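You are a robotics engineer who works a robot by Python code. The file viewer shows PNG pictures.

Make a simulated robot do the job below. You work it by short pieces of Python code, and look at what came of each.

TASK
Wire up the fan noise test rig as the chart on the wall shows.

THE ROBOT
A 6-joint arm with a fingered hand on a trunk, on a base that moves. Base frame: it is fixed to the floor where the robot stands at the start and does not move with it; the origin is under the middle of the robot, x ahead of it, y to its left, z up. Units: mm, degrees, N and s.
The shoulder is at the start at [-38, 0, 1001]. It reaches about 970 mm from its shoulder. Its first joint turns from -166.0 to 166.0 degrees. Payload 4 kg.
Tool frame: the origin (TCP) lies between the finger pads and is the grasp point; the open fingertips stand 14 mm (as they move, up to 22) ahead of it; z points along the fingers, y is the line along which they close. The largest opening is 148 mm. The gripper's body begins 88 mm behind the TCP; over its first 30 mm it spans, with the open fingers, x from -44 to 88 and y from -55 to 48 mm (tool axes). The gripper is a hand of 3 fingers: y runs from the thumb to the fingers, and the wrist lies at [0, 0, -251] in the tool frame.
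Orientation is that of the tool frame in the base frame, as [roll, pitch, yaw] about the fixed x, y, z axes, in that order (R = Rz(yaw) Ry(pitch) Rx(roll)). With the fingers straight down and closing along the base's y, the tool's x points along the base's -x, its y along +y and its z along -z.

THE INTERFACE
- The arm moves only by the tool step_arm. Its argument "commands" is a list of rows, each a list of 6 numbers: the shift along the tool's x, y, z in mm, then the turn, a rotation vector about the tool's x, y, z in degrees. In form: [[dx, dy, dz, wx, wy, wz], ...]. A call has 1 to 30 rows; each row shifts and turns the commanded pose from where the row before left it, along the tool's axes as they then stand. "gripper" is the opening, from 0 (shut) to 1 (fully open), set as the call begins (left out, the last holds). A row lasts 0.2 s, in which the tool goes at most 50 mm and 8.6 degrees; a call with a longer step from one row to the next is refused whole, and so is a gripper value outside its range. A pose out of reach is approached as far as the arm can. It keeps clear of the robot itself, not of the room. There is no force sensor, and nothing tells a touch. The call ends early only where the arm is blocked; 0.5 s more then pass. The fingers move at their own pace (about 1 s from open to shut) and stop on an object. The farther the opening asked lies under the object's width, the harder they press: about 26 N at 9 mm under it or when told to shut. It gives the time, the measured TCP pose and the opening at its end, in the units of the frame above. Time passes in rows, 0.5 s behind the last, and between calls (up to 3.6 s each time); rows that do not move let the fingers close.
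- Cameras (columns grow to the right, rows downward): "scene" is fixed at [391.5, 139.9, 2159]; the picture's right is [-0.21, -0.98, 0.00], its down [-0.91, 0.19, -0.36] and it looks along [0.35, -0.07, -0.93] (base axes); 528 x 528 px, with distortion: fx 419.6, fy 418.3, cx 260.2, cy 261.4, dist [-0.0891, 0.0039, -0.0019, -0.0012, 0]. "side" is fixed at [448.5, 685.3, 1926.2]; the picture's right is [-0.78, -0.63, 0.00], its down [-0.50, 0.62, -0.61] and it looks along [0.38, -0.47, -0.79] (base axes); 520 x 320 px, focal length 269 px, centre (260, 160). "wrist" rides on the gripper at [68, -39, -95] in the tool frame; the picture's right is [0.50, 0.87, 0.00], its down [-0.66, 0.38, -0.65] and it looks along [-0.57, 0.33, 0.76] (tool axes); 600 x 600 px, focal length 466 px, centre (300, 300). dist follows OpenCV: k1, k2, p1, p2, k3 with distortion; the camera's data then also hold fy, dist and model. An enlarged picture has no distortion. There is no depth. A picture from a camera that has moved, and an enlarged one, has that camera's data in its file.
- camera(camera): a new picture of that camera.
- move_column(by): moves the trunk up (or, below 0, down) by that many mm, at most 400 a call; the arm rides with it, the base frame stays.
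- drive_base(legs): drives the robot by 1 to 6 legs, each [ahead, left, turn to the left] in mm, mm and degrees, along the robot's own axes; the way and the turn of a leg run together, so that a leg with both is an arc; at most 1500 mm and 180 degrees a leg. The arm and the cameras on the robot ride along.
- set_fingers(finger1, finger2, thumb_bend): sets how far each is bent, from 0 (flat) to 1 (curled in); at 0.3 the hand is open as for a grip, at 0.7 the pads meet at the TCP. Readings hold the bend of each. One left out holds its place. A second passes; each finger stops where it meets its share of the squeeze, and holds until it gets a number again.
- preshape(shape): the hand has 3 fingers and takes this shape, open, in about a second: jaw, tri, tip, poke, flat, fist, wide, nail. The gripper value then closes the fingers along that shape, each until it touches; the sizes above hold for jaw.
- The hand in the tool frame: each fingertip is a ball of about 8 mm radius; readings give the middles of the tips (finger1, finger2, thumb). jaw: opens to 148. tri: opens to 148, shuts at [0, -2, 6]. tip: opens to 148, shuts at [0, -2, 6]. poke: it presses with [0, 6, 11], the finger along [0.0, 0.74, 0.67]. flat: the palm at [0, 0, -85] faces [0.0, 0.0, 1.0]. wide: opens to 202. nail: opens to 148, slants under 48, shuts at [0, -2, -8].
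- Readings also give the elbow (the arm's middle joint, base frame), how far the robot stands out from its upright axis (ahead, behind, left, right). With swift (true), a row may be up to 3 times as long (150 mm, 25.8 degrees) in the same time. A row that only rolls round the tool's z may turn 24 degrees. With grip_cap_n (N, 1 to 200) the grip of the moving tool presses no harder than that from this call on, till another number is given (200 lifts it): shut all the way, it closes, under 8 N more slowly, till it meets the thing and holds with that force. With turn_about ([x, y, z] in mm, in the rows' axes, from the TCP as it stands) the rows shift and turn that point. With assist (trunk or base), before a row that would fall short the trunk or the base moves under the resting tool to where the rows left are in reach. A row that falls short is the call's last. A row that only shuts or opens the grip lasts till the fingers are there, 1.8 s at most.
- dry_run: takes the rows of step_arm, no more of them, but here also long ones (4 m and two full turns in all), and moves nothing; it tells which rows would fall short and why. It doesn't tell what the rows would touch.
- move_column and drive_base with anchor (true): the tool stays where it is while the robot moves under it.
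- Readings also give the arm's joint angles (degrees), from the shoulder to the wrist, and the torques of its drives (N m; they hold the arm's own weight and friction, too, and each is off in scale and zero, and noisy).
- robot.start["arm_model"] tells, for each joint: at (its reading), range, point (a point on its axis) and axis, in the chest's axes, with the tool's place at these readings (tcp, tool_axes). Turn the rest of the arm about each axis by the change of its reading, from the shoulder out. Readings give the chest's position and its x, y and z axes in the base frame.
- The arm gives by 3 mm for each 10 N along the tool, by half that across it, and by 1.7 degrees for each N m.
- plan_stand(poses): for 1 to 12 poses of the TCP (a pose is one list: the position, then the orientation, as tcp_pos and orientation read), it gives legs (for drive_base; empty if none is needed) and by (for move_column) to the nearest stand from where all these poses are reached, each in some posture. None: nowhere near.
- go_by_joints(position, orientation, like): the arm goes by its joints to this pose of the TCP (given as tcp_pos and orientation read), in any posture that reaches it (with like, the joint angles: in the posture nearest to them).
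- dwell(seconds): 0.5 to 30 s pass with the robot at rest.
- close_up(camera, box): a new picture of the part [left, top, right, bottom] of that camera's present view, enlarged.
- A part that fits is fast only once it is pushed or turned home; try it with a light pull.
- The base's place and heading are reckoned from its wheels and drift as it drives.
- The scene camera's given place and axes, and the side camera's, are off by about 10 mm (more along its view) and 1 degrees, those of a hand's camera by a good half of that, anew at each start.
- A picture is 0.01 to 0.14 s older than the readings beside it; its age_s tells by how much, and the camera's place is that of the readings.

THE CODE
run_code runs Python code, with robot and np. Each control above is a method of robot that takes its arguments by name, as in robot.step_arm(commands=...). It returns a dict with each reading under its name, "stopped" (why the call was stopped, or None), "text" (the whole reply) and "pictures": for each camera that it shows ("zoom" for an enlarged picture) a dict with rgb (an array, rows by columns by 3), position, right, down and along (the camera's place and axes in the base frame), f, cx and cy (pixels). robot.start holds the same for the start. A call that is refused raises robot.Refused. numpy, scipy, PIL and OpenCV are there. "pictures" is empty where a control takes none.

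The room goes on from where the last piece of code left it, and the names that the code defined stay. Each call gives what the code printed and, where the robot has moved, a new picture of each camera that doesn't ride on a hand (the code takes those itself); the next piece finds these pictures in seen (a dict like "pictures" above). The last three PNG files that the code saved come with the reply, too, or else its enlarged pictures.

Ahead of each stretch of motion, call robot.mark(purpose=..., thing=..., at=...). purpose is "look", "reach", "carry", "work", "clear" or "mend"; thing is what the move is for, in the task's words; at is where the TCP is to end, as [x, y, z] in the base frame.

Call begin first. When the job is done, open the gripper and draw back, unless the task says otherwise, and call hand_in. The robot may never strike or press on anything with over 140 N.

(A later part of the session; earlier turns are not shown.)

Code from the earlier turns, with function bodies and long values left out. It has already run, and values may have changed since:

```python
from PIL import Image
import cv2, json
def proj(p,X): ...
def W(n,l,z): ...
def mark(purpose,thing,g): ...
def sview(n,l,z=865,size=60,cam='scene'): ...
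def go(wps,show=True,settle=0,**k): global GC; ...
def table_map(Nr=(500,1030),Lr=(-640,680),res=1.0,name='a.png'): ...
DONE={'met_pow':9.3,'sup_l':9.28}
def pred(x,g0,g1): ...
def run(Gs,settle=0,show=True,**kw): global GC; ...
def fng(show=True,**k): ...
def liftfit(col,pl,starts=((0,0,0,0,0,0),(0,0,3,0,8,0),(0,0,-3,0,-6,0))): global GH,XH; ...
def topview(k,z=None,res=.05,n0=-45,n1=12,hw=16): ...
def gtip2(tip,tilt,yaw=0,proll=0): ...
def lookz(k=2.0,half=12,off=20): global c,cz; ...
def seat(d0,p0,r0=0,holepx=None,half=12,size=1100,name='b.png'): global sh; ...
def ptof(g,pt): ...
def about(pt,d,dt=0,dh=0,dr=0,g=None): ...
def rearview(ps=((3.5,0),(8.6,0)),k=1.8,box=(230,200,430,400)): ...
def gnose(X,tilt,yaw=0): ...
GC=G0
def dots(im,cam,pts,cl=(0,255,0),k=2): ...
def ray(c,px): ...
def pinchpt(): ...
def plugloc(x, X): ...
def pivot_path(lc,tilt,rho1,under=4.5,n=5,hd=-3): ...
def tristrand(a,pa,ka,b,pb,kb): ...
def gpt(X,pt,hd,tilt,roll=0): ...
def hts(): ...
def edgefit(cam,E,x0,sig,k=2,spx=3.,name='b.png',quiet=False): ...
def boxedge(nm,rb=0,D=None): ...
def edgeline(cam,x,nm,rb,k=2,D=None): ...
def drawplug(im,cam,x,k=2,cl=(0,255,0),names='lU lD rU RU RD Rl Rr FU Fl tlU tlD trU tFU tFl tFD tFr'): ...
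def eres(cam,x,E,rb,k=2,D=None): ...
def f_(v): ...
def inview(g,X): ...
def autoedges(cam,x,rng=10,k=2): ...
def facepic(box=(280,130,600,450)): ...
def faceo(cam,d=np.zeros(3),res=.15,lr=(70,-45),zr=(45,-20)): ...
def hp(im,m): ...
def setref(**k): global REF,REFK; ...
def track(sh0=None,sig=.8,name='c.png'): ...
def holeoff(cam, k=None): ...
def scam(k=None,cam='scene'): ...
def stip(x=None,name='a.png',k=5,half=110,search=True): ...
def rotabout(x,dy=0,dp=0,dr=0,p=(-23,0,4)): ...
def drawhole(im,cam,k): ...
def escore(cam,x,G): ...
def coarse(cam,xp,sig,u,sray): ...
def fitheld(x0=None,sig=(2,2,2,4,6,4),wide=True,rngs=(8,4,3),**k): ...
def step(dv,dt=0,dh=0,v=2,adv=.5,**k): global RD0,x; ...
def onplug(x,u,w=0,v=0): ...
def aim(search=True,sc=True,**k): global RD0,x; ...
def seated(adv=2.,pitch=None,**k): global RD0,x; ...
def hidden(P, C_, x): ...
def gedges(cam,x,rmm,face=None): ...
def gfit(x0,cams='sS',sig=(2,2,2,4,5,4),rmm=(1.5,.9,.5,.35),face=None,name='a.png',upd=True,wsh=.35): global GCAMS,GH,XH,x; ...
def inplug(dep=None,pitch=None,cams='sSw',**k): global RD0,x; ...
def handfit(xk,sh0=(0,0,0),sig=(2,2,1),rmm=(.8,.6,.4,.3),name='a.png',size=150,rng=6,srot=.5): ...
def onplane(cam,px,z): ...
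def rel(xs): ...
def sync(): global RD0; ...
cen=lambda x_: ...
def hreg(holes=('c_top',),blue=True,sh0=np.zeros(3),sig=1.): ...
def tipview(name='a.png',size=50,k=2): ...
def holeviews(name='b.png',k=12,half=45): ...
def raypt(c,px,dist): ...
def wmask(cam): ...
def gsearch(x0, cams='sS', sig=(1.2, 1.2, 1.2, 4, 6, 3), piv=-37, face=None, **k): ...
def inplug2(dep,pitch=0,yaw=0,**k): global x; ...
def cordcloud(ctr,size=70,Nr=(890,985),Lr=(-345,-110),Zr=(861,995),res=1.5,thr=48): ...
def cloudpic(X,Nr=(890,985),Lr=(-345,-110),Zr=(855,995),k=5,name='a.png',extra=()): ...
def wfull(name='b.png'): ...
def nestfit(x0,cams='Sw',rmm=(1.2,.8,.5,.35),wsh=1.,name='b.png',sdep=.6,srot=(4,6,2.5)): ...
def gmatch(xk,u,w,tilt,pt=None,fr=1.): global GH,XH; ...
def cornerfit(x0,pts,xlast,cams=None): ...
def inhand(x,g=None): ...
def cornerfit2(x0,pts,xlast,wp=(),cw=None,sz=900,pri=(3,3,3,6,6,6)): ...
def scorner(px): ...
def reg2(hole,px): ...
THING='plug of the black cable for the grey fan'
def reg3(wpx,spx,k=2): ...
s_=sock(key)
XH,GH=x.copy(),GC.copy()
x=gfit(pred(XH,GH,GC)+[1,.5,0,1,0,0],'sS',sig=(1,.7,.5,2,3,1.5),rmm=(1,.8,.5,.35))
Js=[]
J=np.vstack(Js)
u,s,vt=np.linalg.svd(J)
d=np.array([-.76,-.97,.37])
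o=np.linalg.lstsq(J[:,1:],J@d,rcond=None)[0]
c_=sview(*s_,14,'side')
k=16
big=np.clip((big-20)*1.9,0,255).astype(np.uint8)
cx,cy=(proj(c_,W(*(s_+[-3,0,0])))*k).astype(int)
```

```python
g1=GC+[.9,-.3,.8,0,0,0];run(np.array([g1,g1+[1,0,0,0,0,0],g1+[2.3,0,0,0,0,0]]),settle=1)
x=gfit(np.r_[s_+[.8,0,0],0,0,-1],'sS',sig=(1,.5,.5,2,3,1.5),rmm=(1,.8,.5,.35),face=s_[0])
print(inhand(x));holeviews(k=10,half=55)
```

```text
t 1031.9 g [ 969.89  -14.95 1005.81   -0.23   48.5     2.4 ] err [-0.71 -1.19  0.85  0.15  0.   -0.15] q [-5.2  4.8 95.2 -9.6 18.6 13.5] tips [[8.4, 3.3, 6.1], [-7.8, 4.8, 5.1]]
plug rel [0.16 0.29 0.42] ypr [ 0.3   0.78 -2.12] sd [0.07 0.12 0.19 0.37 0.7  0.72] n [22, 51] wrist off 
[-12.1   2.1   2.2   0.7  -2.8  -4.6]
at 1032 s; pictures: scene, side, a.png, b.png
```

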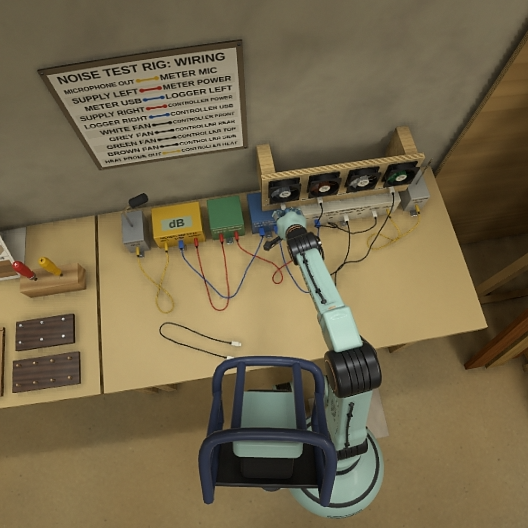

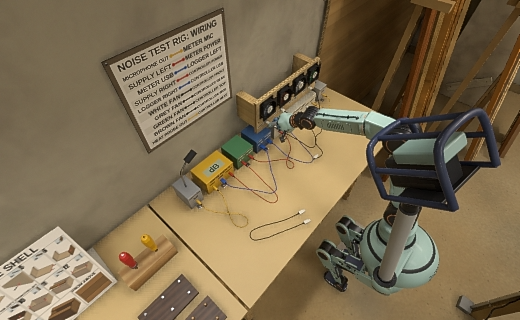

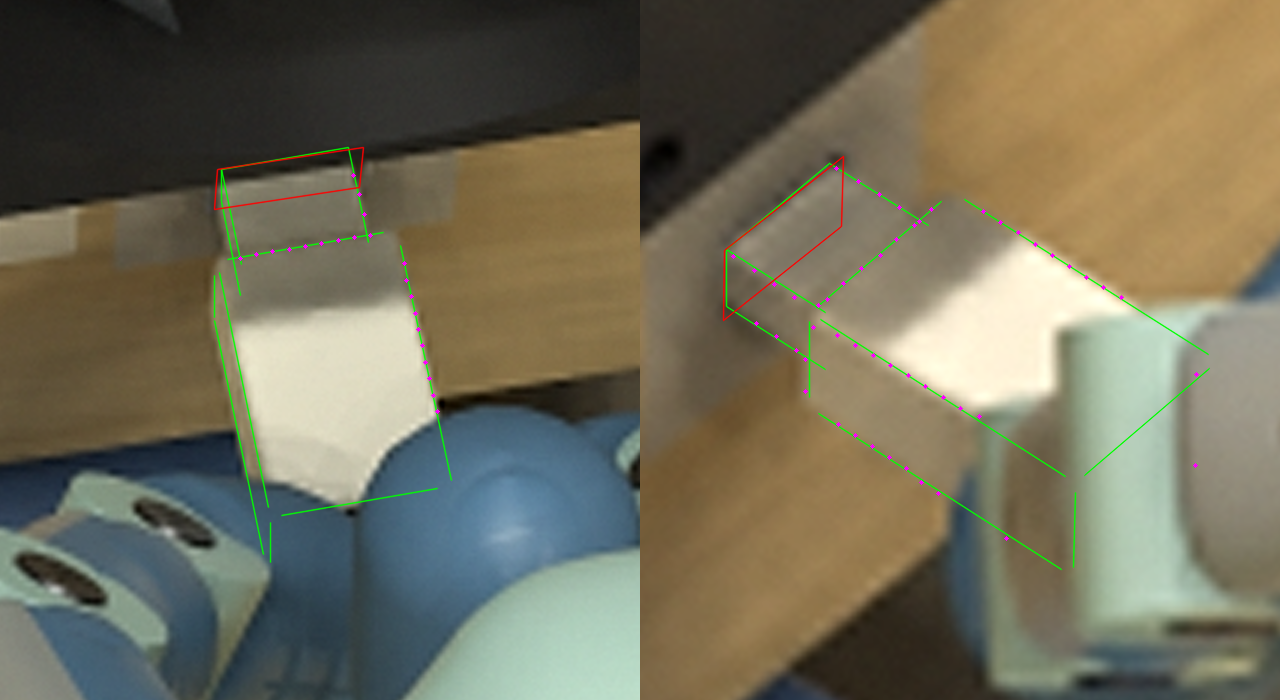

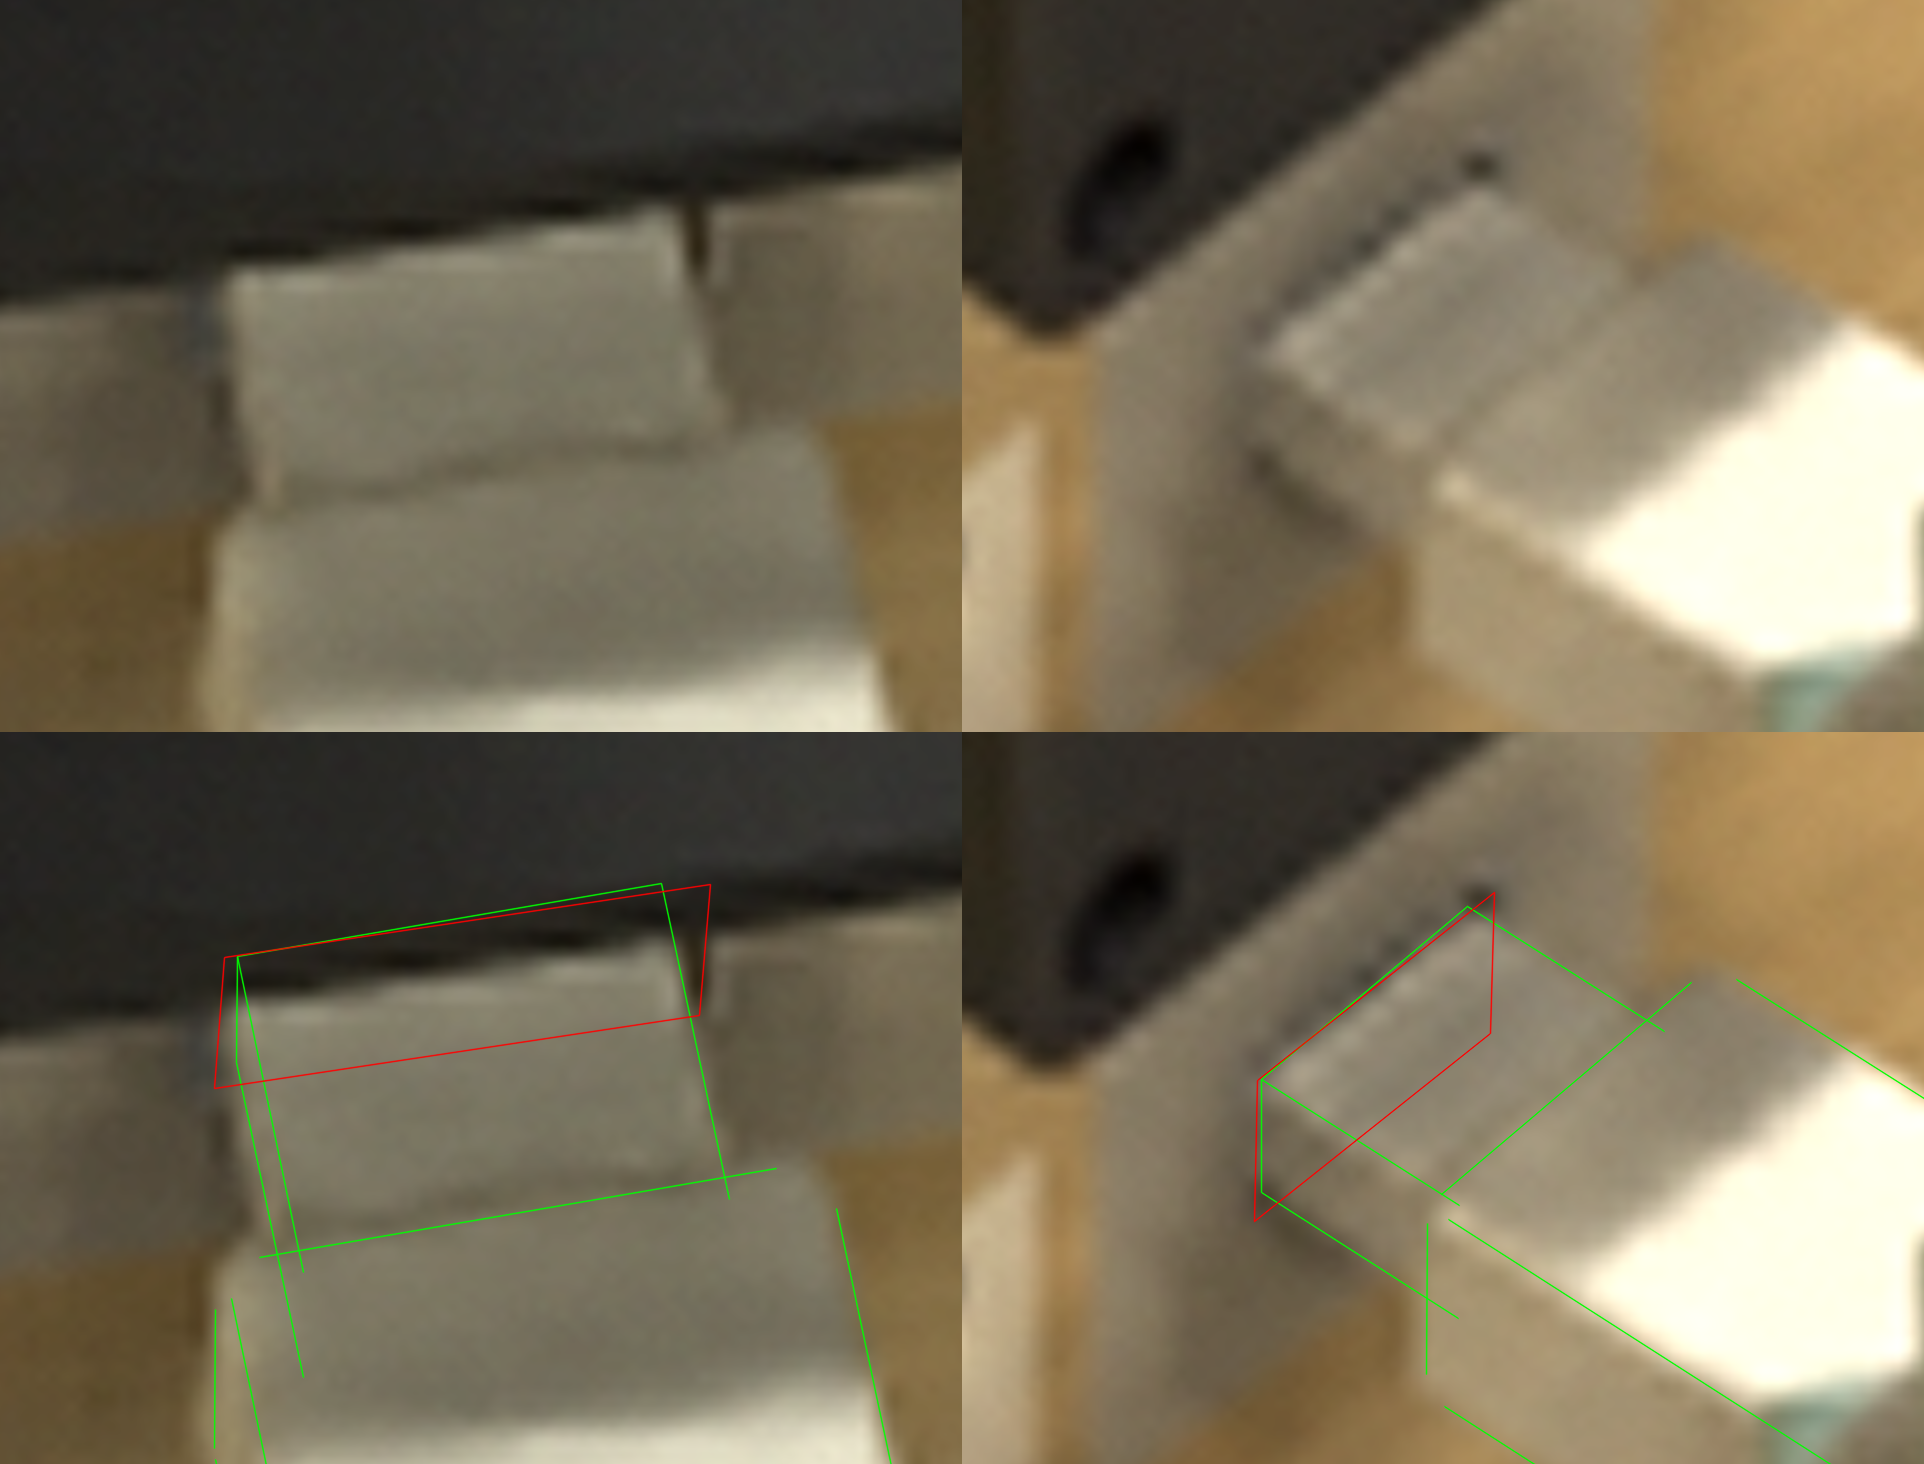

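```python
g1=GC.copy();run(np.array([g1+np.array([5,-.2,1.1,0,0,0])*f for f in (.25,.5,.75,1)]),settle=0)
x=gfit(np.r_[s_+[2,0,0],0,0,-1],'sS',sig=(1.5,.5,.5,2,3,1.5),rmm=(1.5,1,.8,.5,.35),face=s_[0])
print(inhand(x));holeviews(k=10,half=55)
```

```text
t 1033.2 g [ 972.84  -15.89 1005.81   -0.23   48.5     2.4 ] err [-2.76 -1.94 -0.25  0.15  0.   -0.15] q [-5.2  5.5 94.  -9.3 19.1 13.2] tips [[7.0, 1.9, 4.8], [-8.1, 2.3, 5.3]]
plug rel [1.62 0.06 0.29] ypr [-0.57  0.42 -1.66] sd [0.08 0.14 0.23 0.52 0.89 0.78] n [15, 43] wrist off 
[-8.6  1.5  3.1 -0.2 -3.1 -4.2]
at 1033 s; pictures: scene, side, a.png, b.png
```

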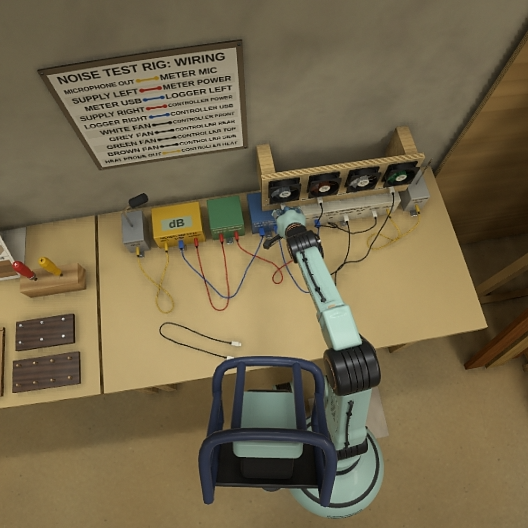

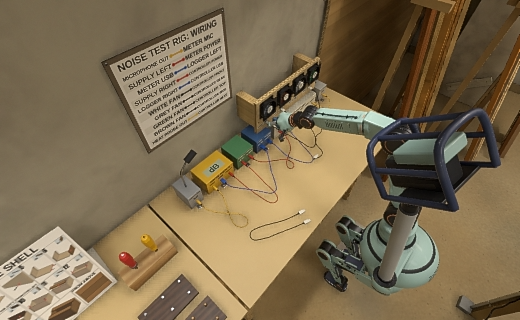

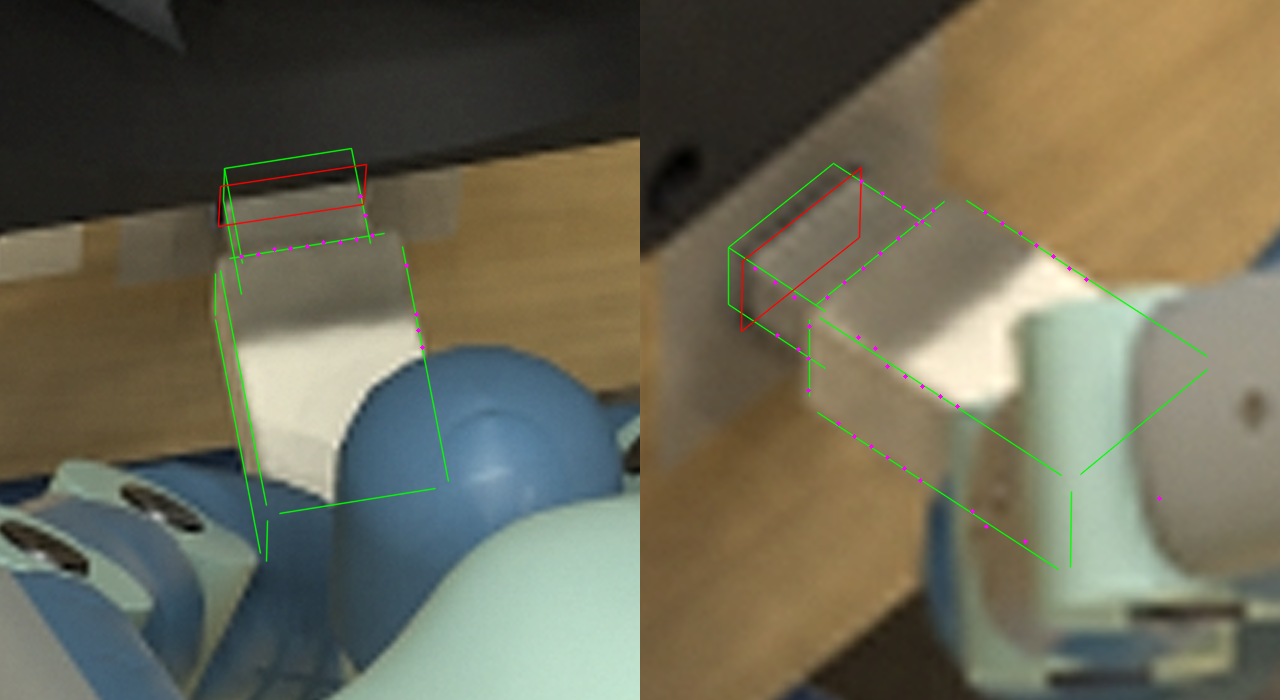

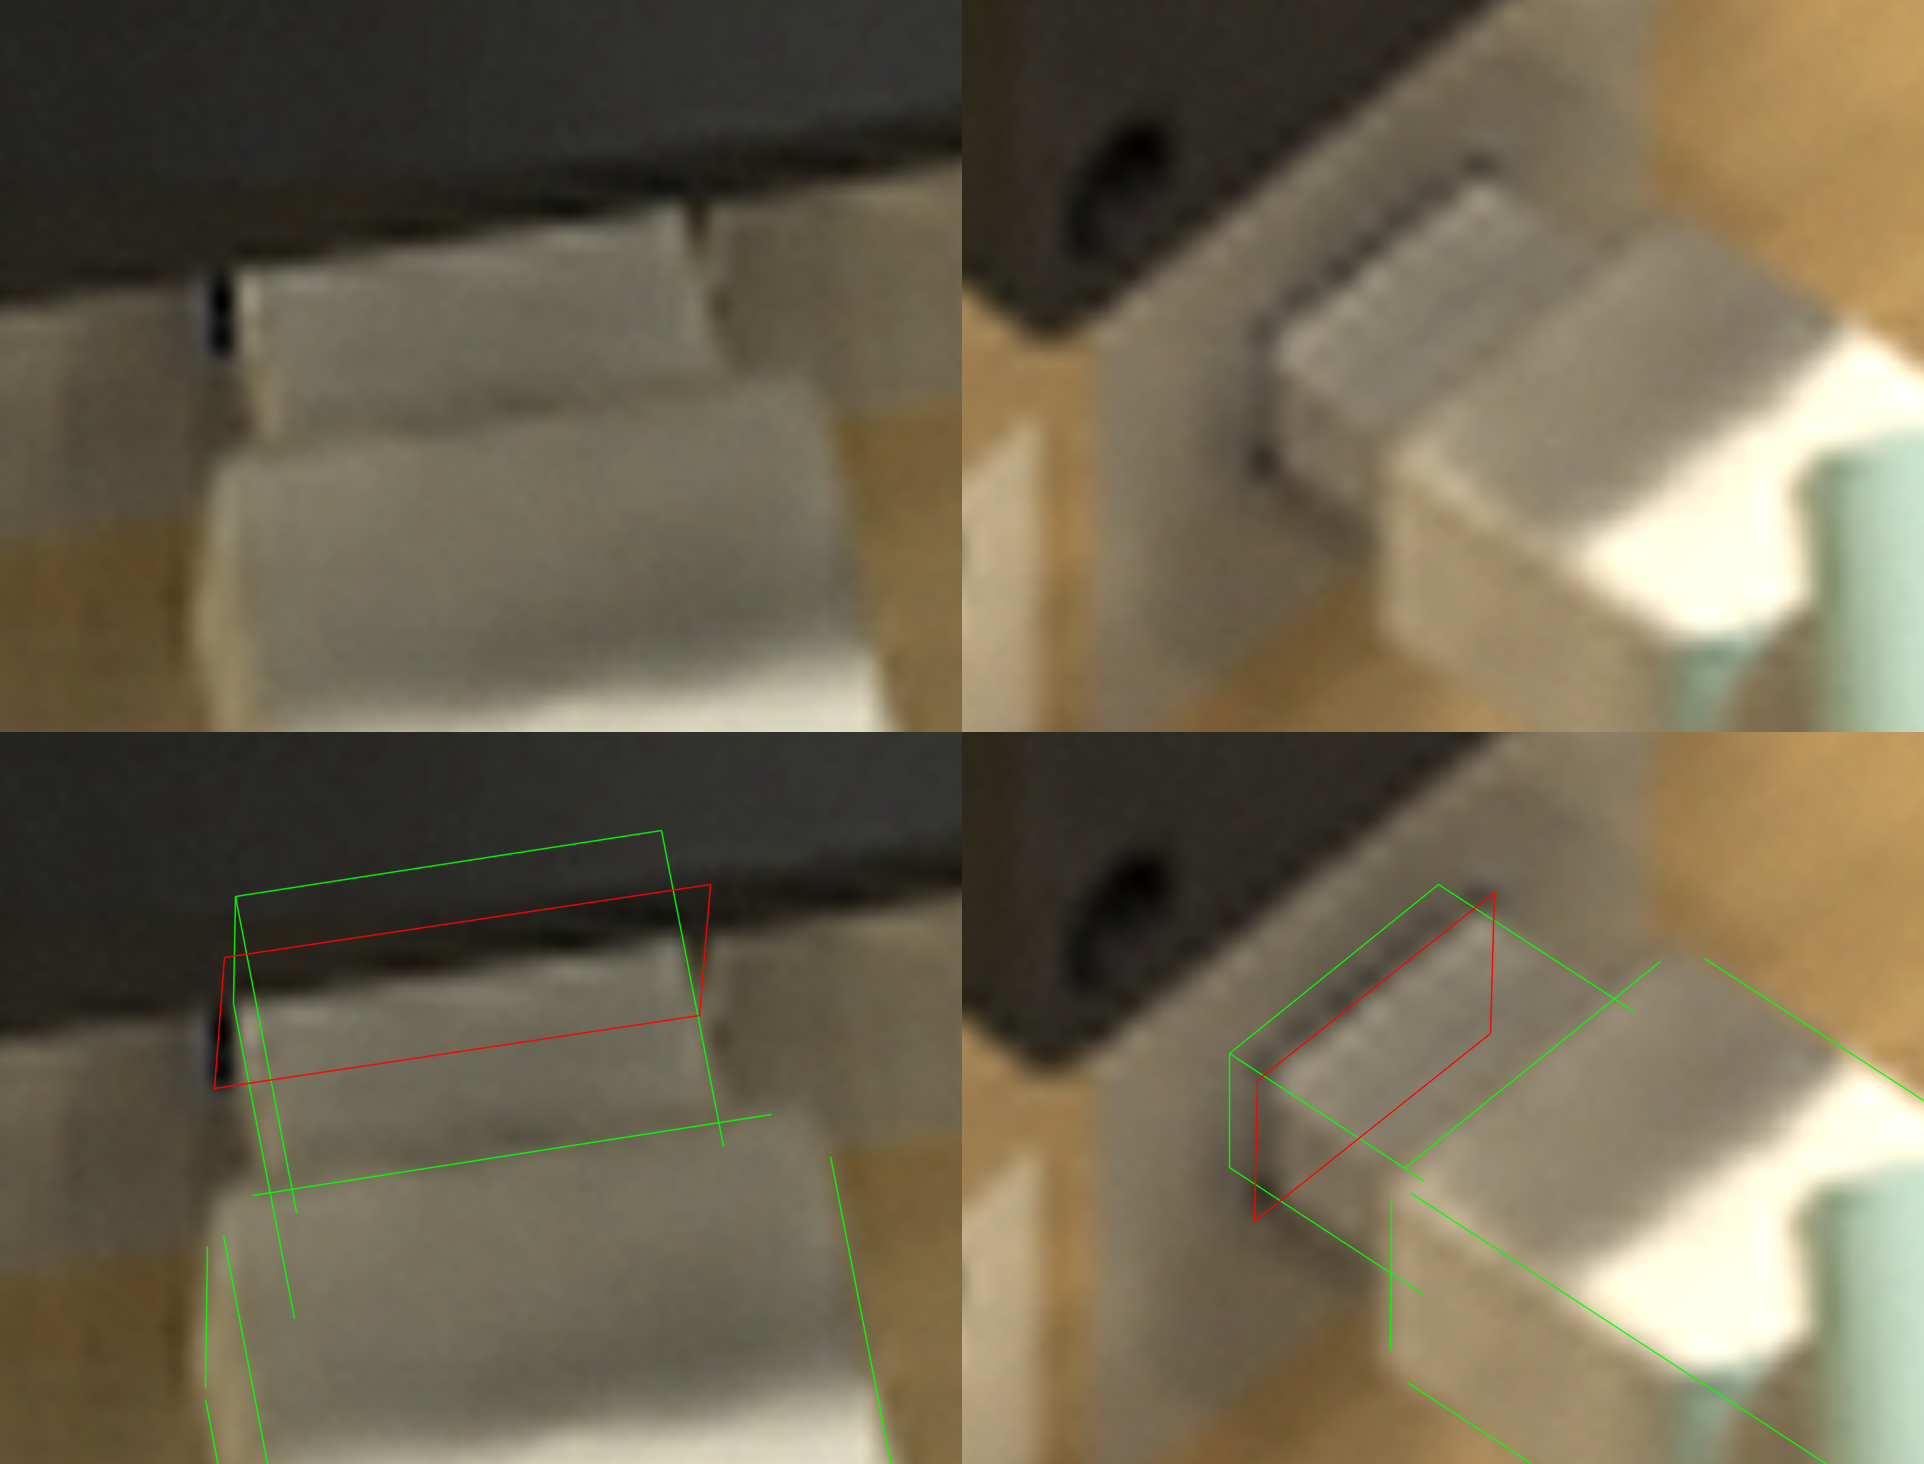

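```python
g1=GC.copy();run(np.array([g1+np.array([8,0,1.6,0,0,0])*f for f in (.2,.4,.6,.8,1)]),settle=0)
x=gfit(np.r_[s_+[5,0,0],0,0,-1],'sS',sig=(2,.4,.4,2,3,1.),rmm=(2,1.4,.8,.5,.35),face=s_[0])
print(inhand(x));holeviews(k=10,half=55)
```

```text
t 1034.8 g [ 979.24  -15.35 1008.31   -0.23   48.4     2.4 ] err [-4.36 -1.4   0.66  0.15 -0.1  -0.15] q [-5.1  6.4 92.1 -8.7 20.2 12.5] tips [[8.0, -0.1, 4.8], [-7.6, -1.1, 3.9]]
plug rel [5.31 0.66 0.32] ypr [ 2.01 -0.75 -0.26] sd [0.12 0.18 0.31 0.8  1.06 0.92] n [9, 25] wrist off 
[-4.2  2.5  3.9  2.4 -4.4 -2.7]
at 1035 s; pictures: scene, side, a.png, b.png
```

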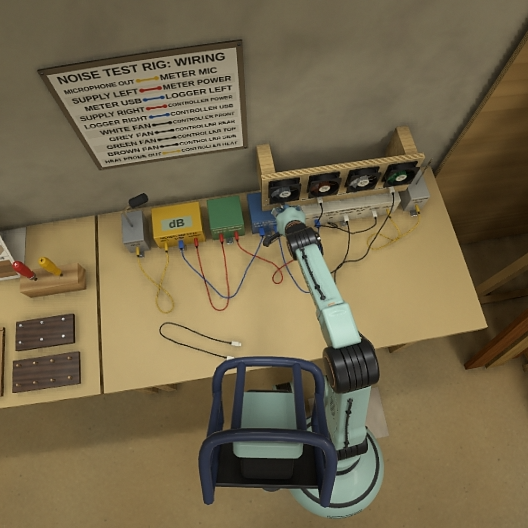

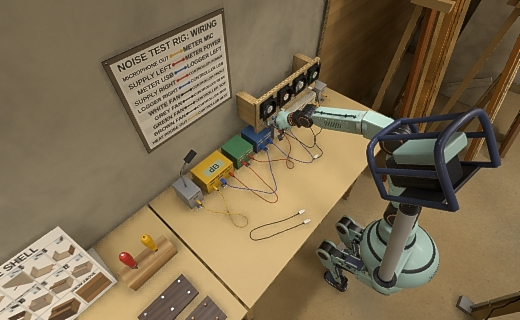

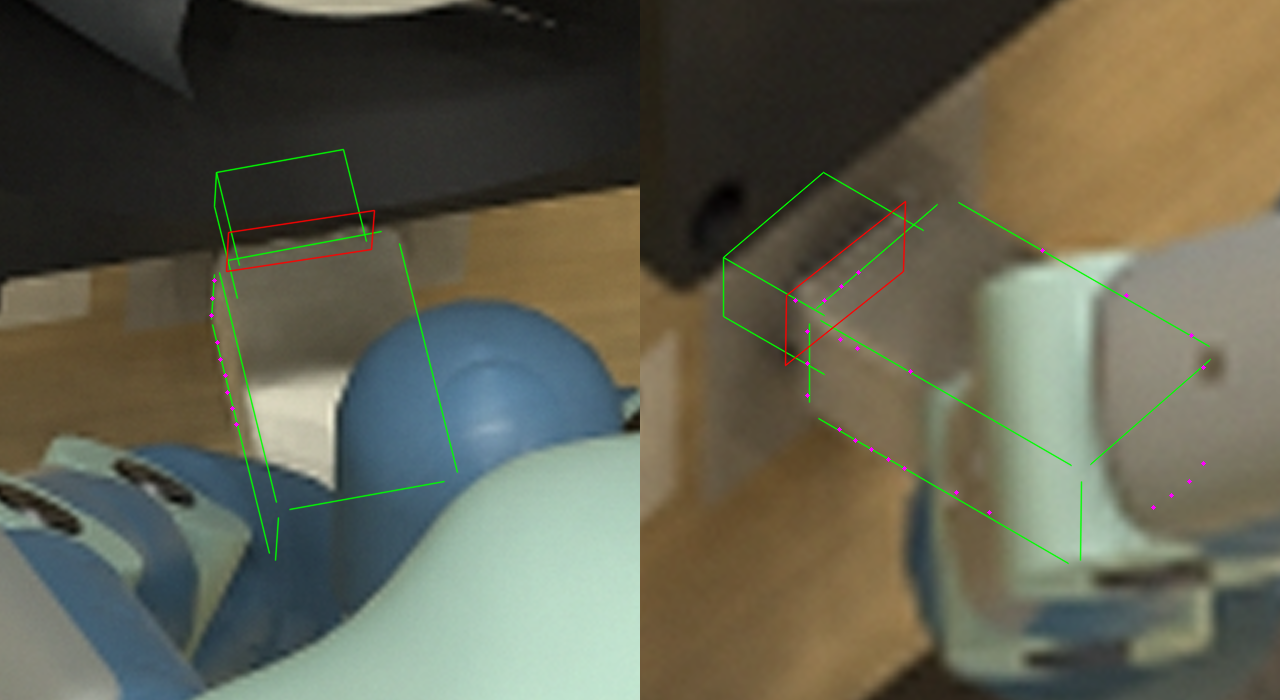

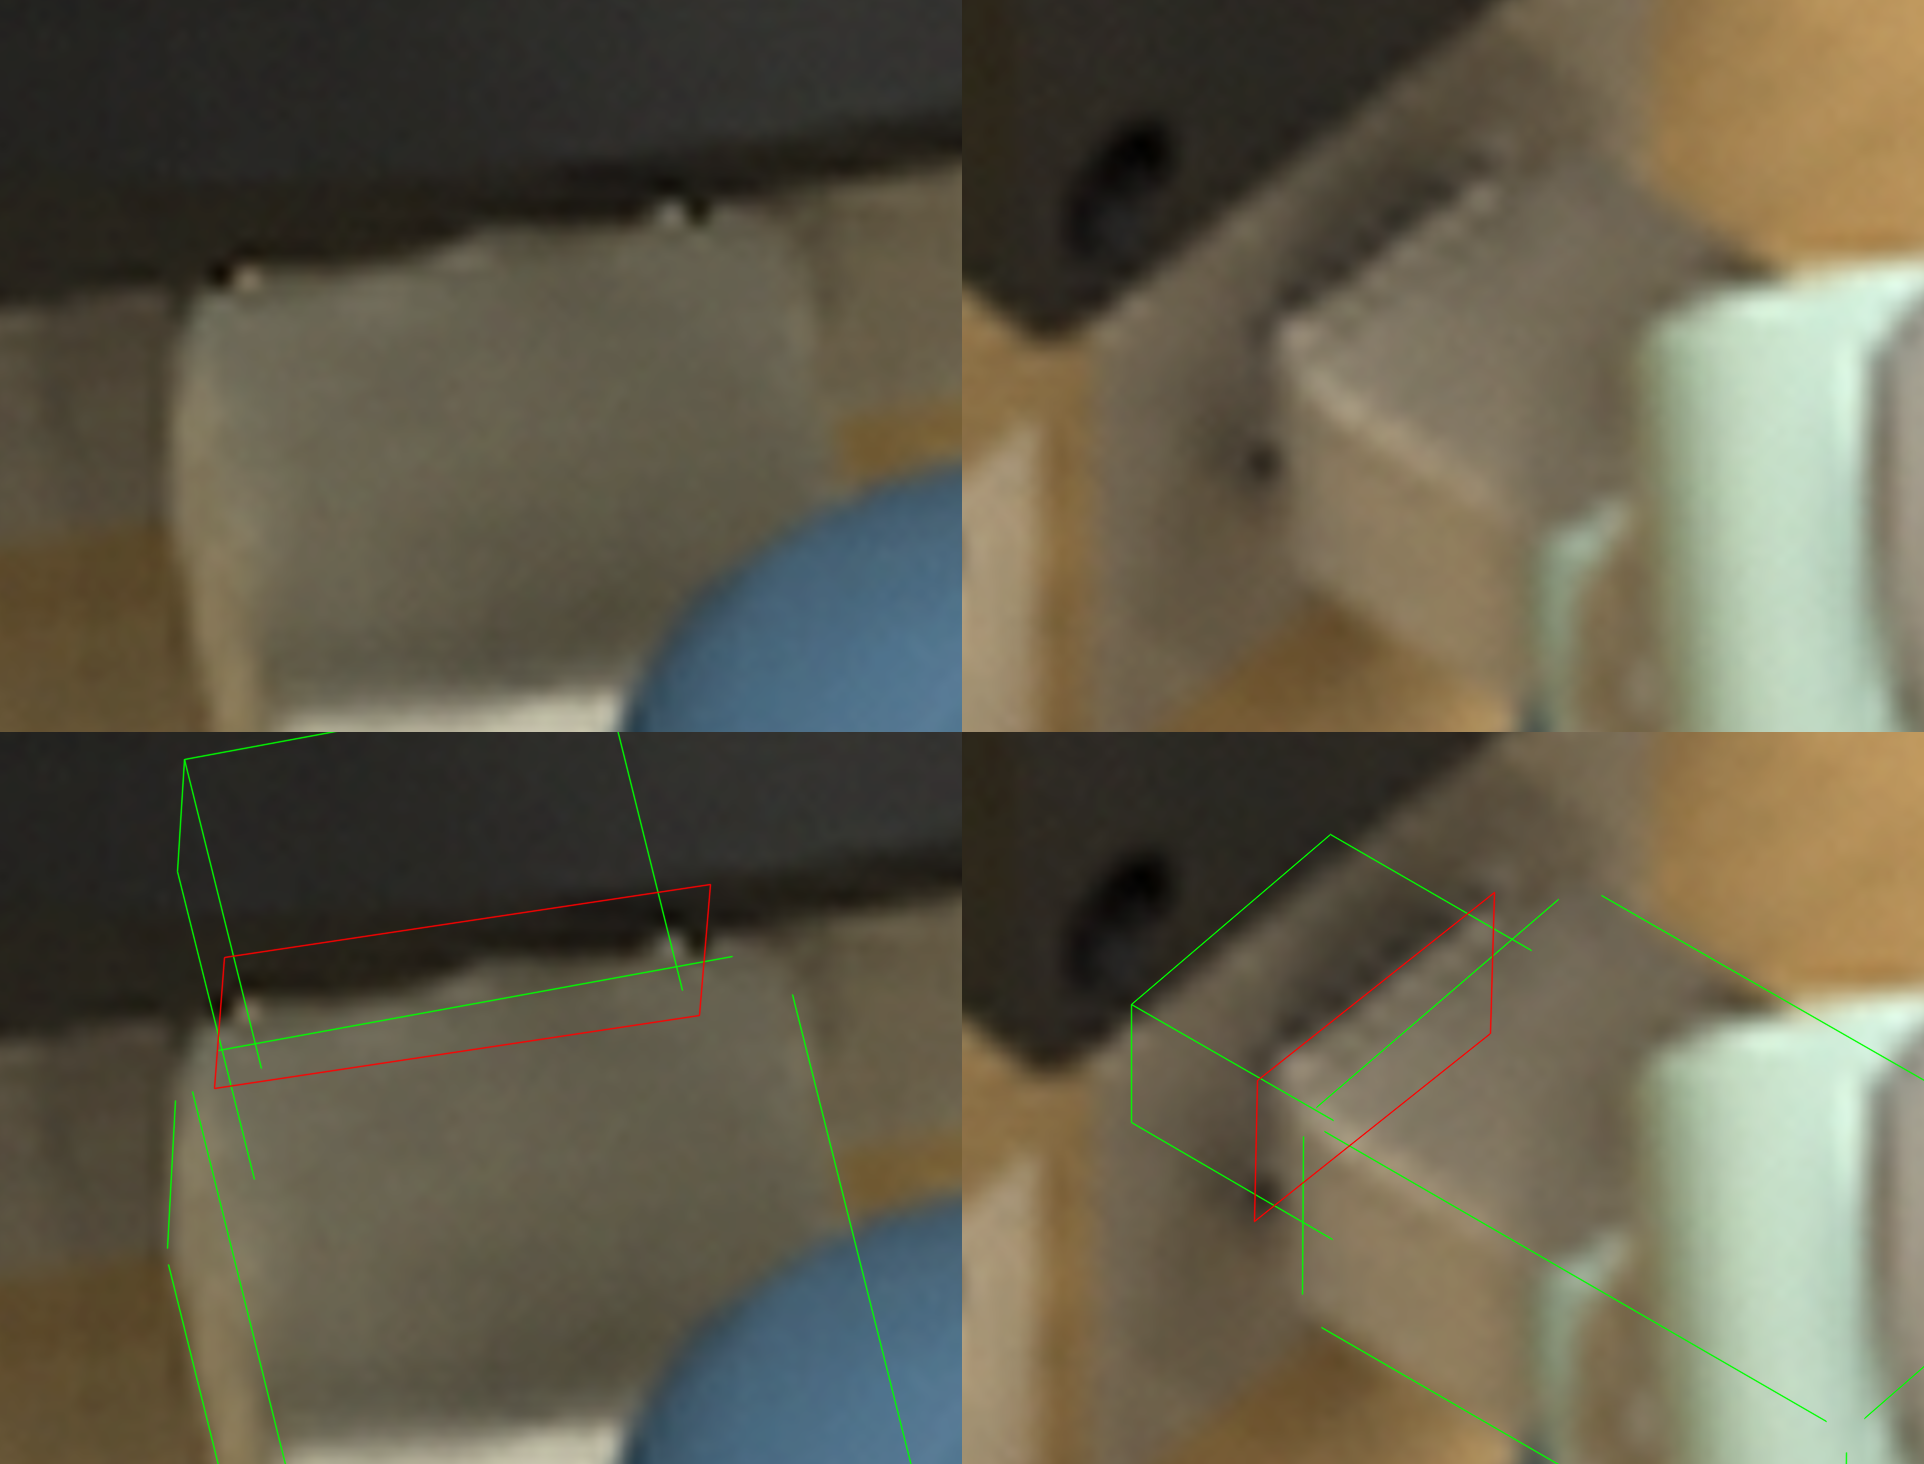

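```python
g1=GC.copy();run(np.array([g1+np.array([7.5,0,1.2,0,0,0])*f for f in (.25,.5,.75,1)]),settle=0)
x=gfit(np.r_[s_+[8.1,0,0],0,0,-1],'sS',sig=(1,.4,.4,2,3,1.),rmm=(1,.8,.5,.35),face=s_[0])
print(inhand(x));holeviews(k=10,half=55)
```

```text
t 1036.2 g [ 983.95  -16.6  1011.21   -0.33   48.2     2.4 ] err [-7.15 -2.65  2.36  0.05 -0.3  -0.15] q [-5.   7.2 90.7 -8.2 20.9 11.9] tips [[8.9, -2.7, 3.7], [-7.0, -2.9, 3.6]]
plug rel [ 8.51 -0.27  0.64] ypr [-0.41  1.74 -1.54] sd [0.24 0.38 0.47 0.96 1.18 0.91] n [0, 25] wrist off 
[ 0.2  1.9  6.2  0.1 -1.8 -4.1]
at 1036 s; pictures: scene, side, a.png, b.png
```

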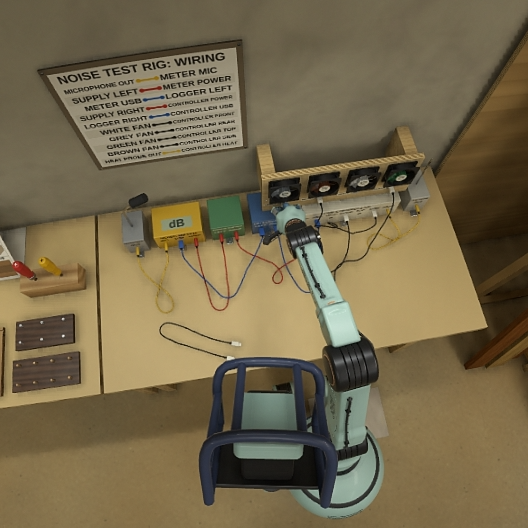

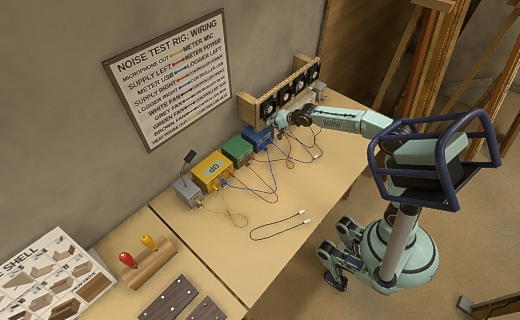

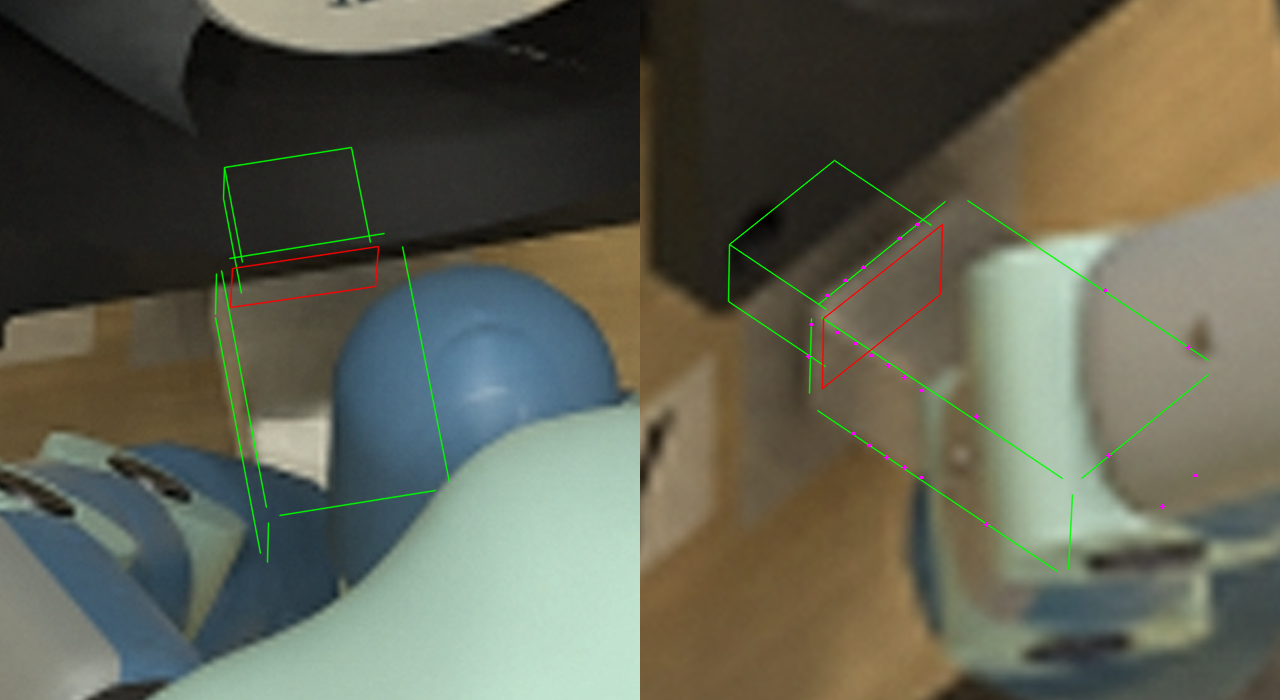

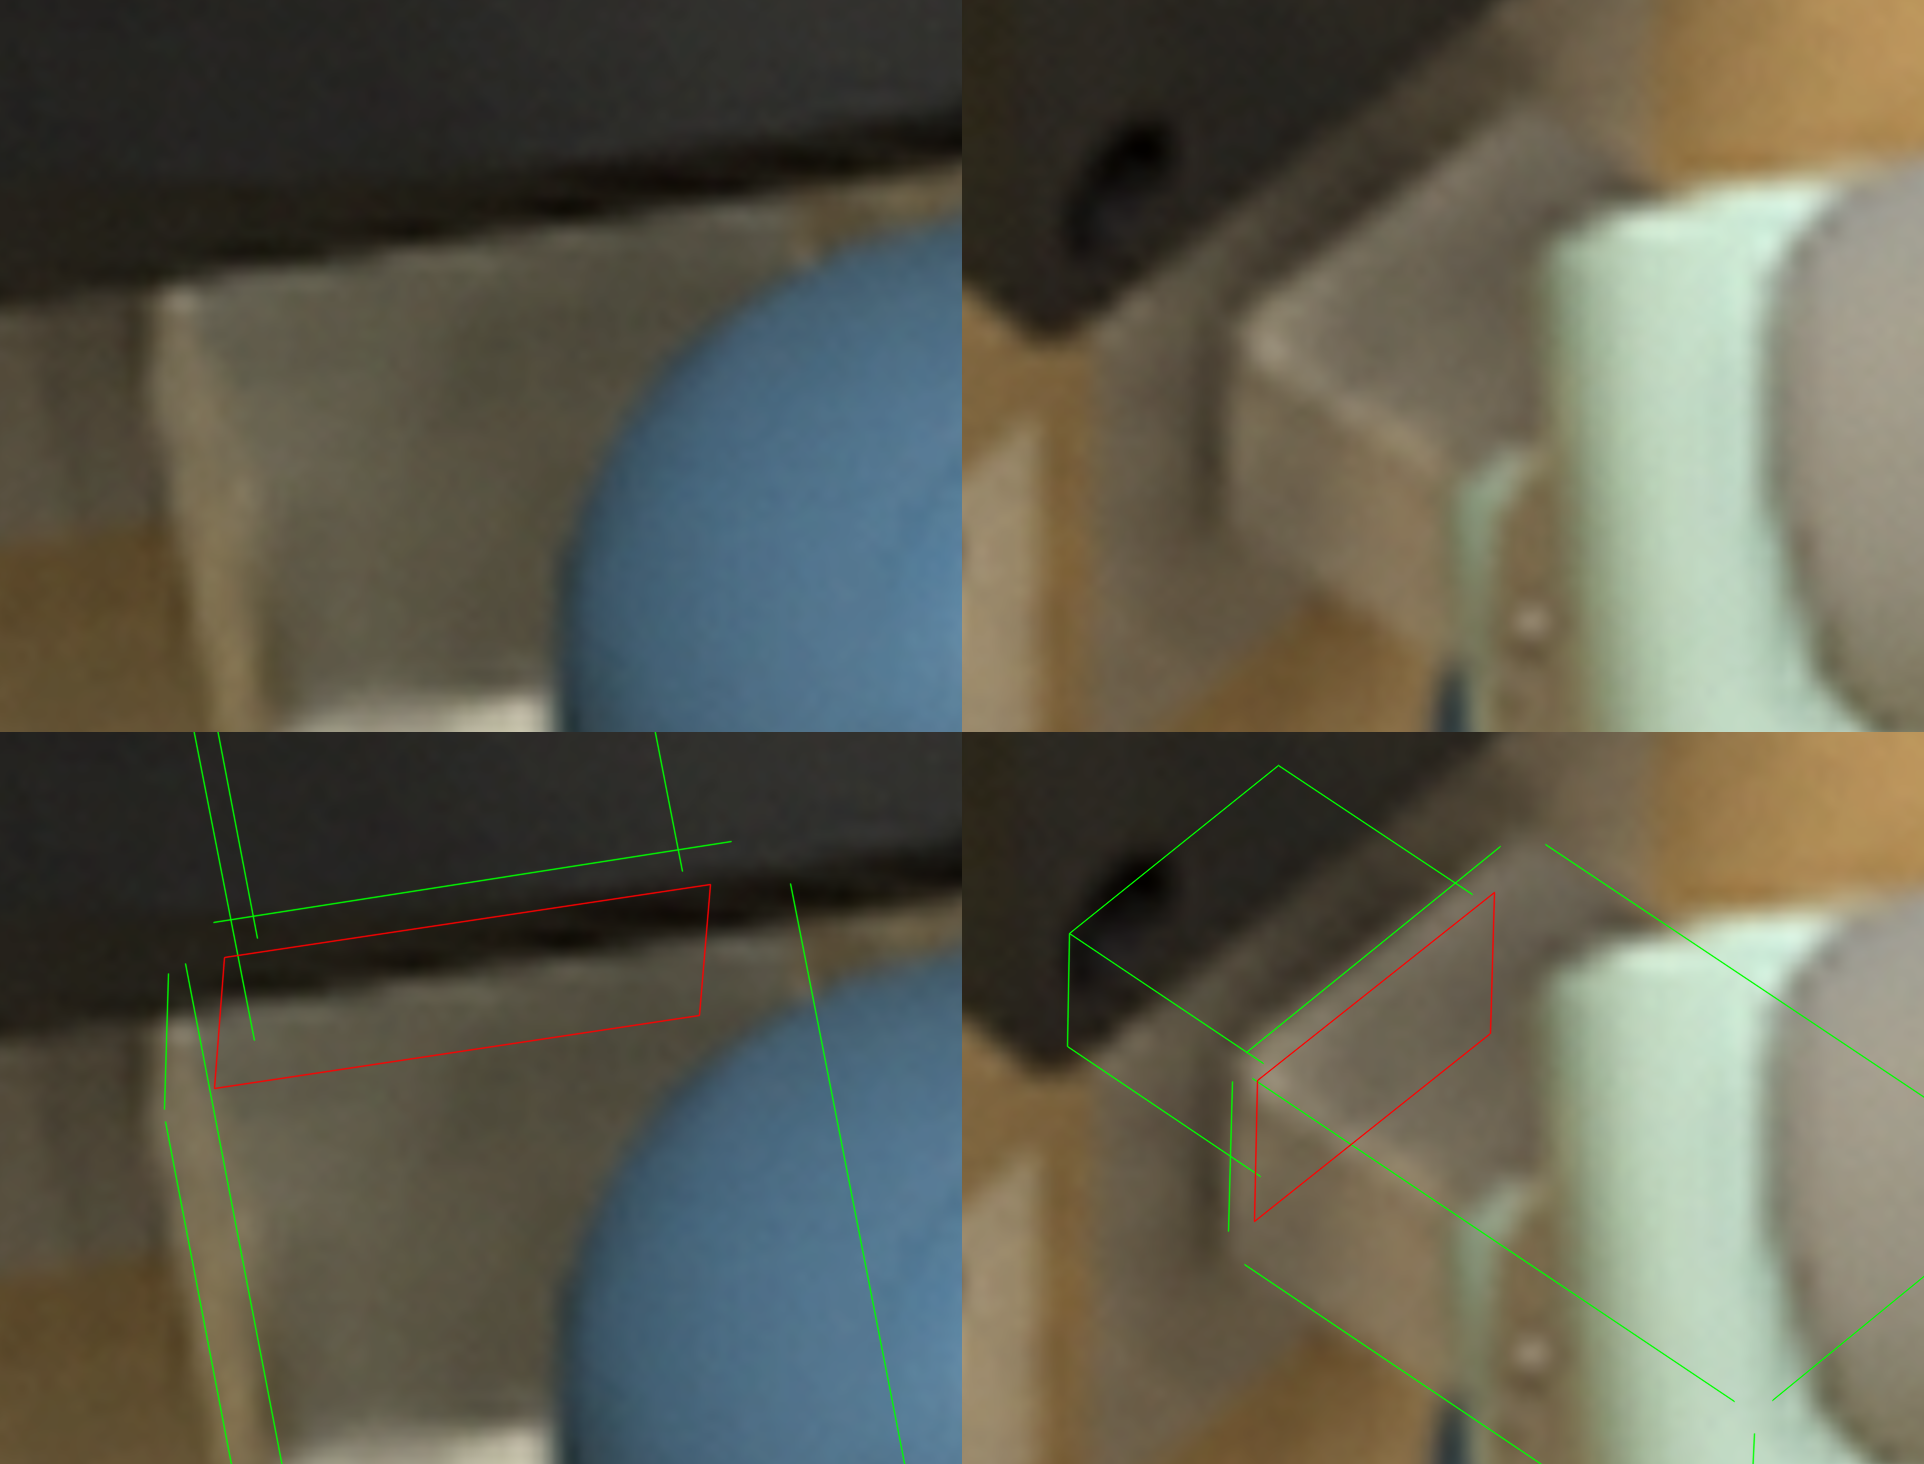

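```python
g1=GC+[-11.5,0,-3.6,0,0,0];g3=g1+[-70,2,26,0,0,0];mark('clear',THING,g3)
run(np.array([GC+(g1-GC)*f for f in (.5,1)]))
fng(a=.63,b=.63)
go([g1+[-22,0,12,0,0,0],g3],cmd=True)
x=gfit(np.r_[s_+[8.1,0,0],0,0,-1],'sS',sig=(1,.4,.4,2,3,1.),rmm=(1,.8,.5,.35),face=s_[0],upd=False)
DONE['f_grey']=1 if isinstance(DONE,dict) else None
print(DONE,THING)
table_map((560,1030),(-420,330),.5)
```

```text
t 1037.1 g [ 977.68  -17.23 1005.2    -0.23   48.7     2.4 ] err [-1.92 -3.28 -0.05  0.15  0.2  -0.15] q [-5.   6.  93.2 -8.8 19.2 12.6] tips [[9.8, 2.8, 4.9], [-5.9, 2.1, 5.5]]
t 1038.3 bend [0.63, 0.63, 1.0] [[18.9, 10.4, 6.1], [-18.0, 10.4, 6.5], [0.3, 28.7, -37.5]] w 36.6
t 1039.2 g [ 909.98  -12.63 1031.41   -0.23   48.5     2.3 ] err [ 0.38 -0.68  0.15  0.15 -0.   -0.25] q [ -6.5  -5.1 104.1 -12.5  19.6  16.8] tips [[17.7, 10.0, 5.8], [-18.0, 10.4, 6.5]]
plug rel [7.85 0.2  1.15] ypr [ 0.49  2.96 -0.86] sd [0.07 0.11 0.17 0.28 0.46 0.54] n [27, 66] wrist off 
{'met_pow': 9.3, 'sup_l': 9.28, 'log_r': 8.9, 'heat_out': 14, 'c_pow': np.float64(9.7), 'c_heat': np.float64(14.7), 'sup_r': np.float64(9.4), 'c_usb': np.float64(8.8), 'mic_out': np.float64(14.2), 'met_mic': np.float64(13.8), 'met_usb': np.float64(8.6), 'log_l': np.float64(8.8), 'c_side': 8.0, 'f_brown': 8.0, 'f_green': 'K4', 'c_rear': 'K3', 'f_grey': 1} plug of the black cable for the grey fan
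at 1039 s; pictures: scene, side, a.png
```

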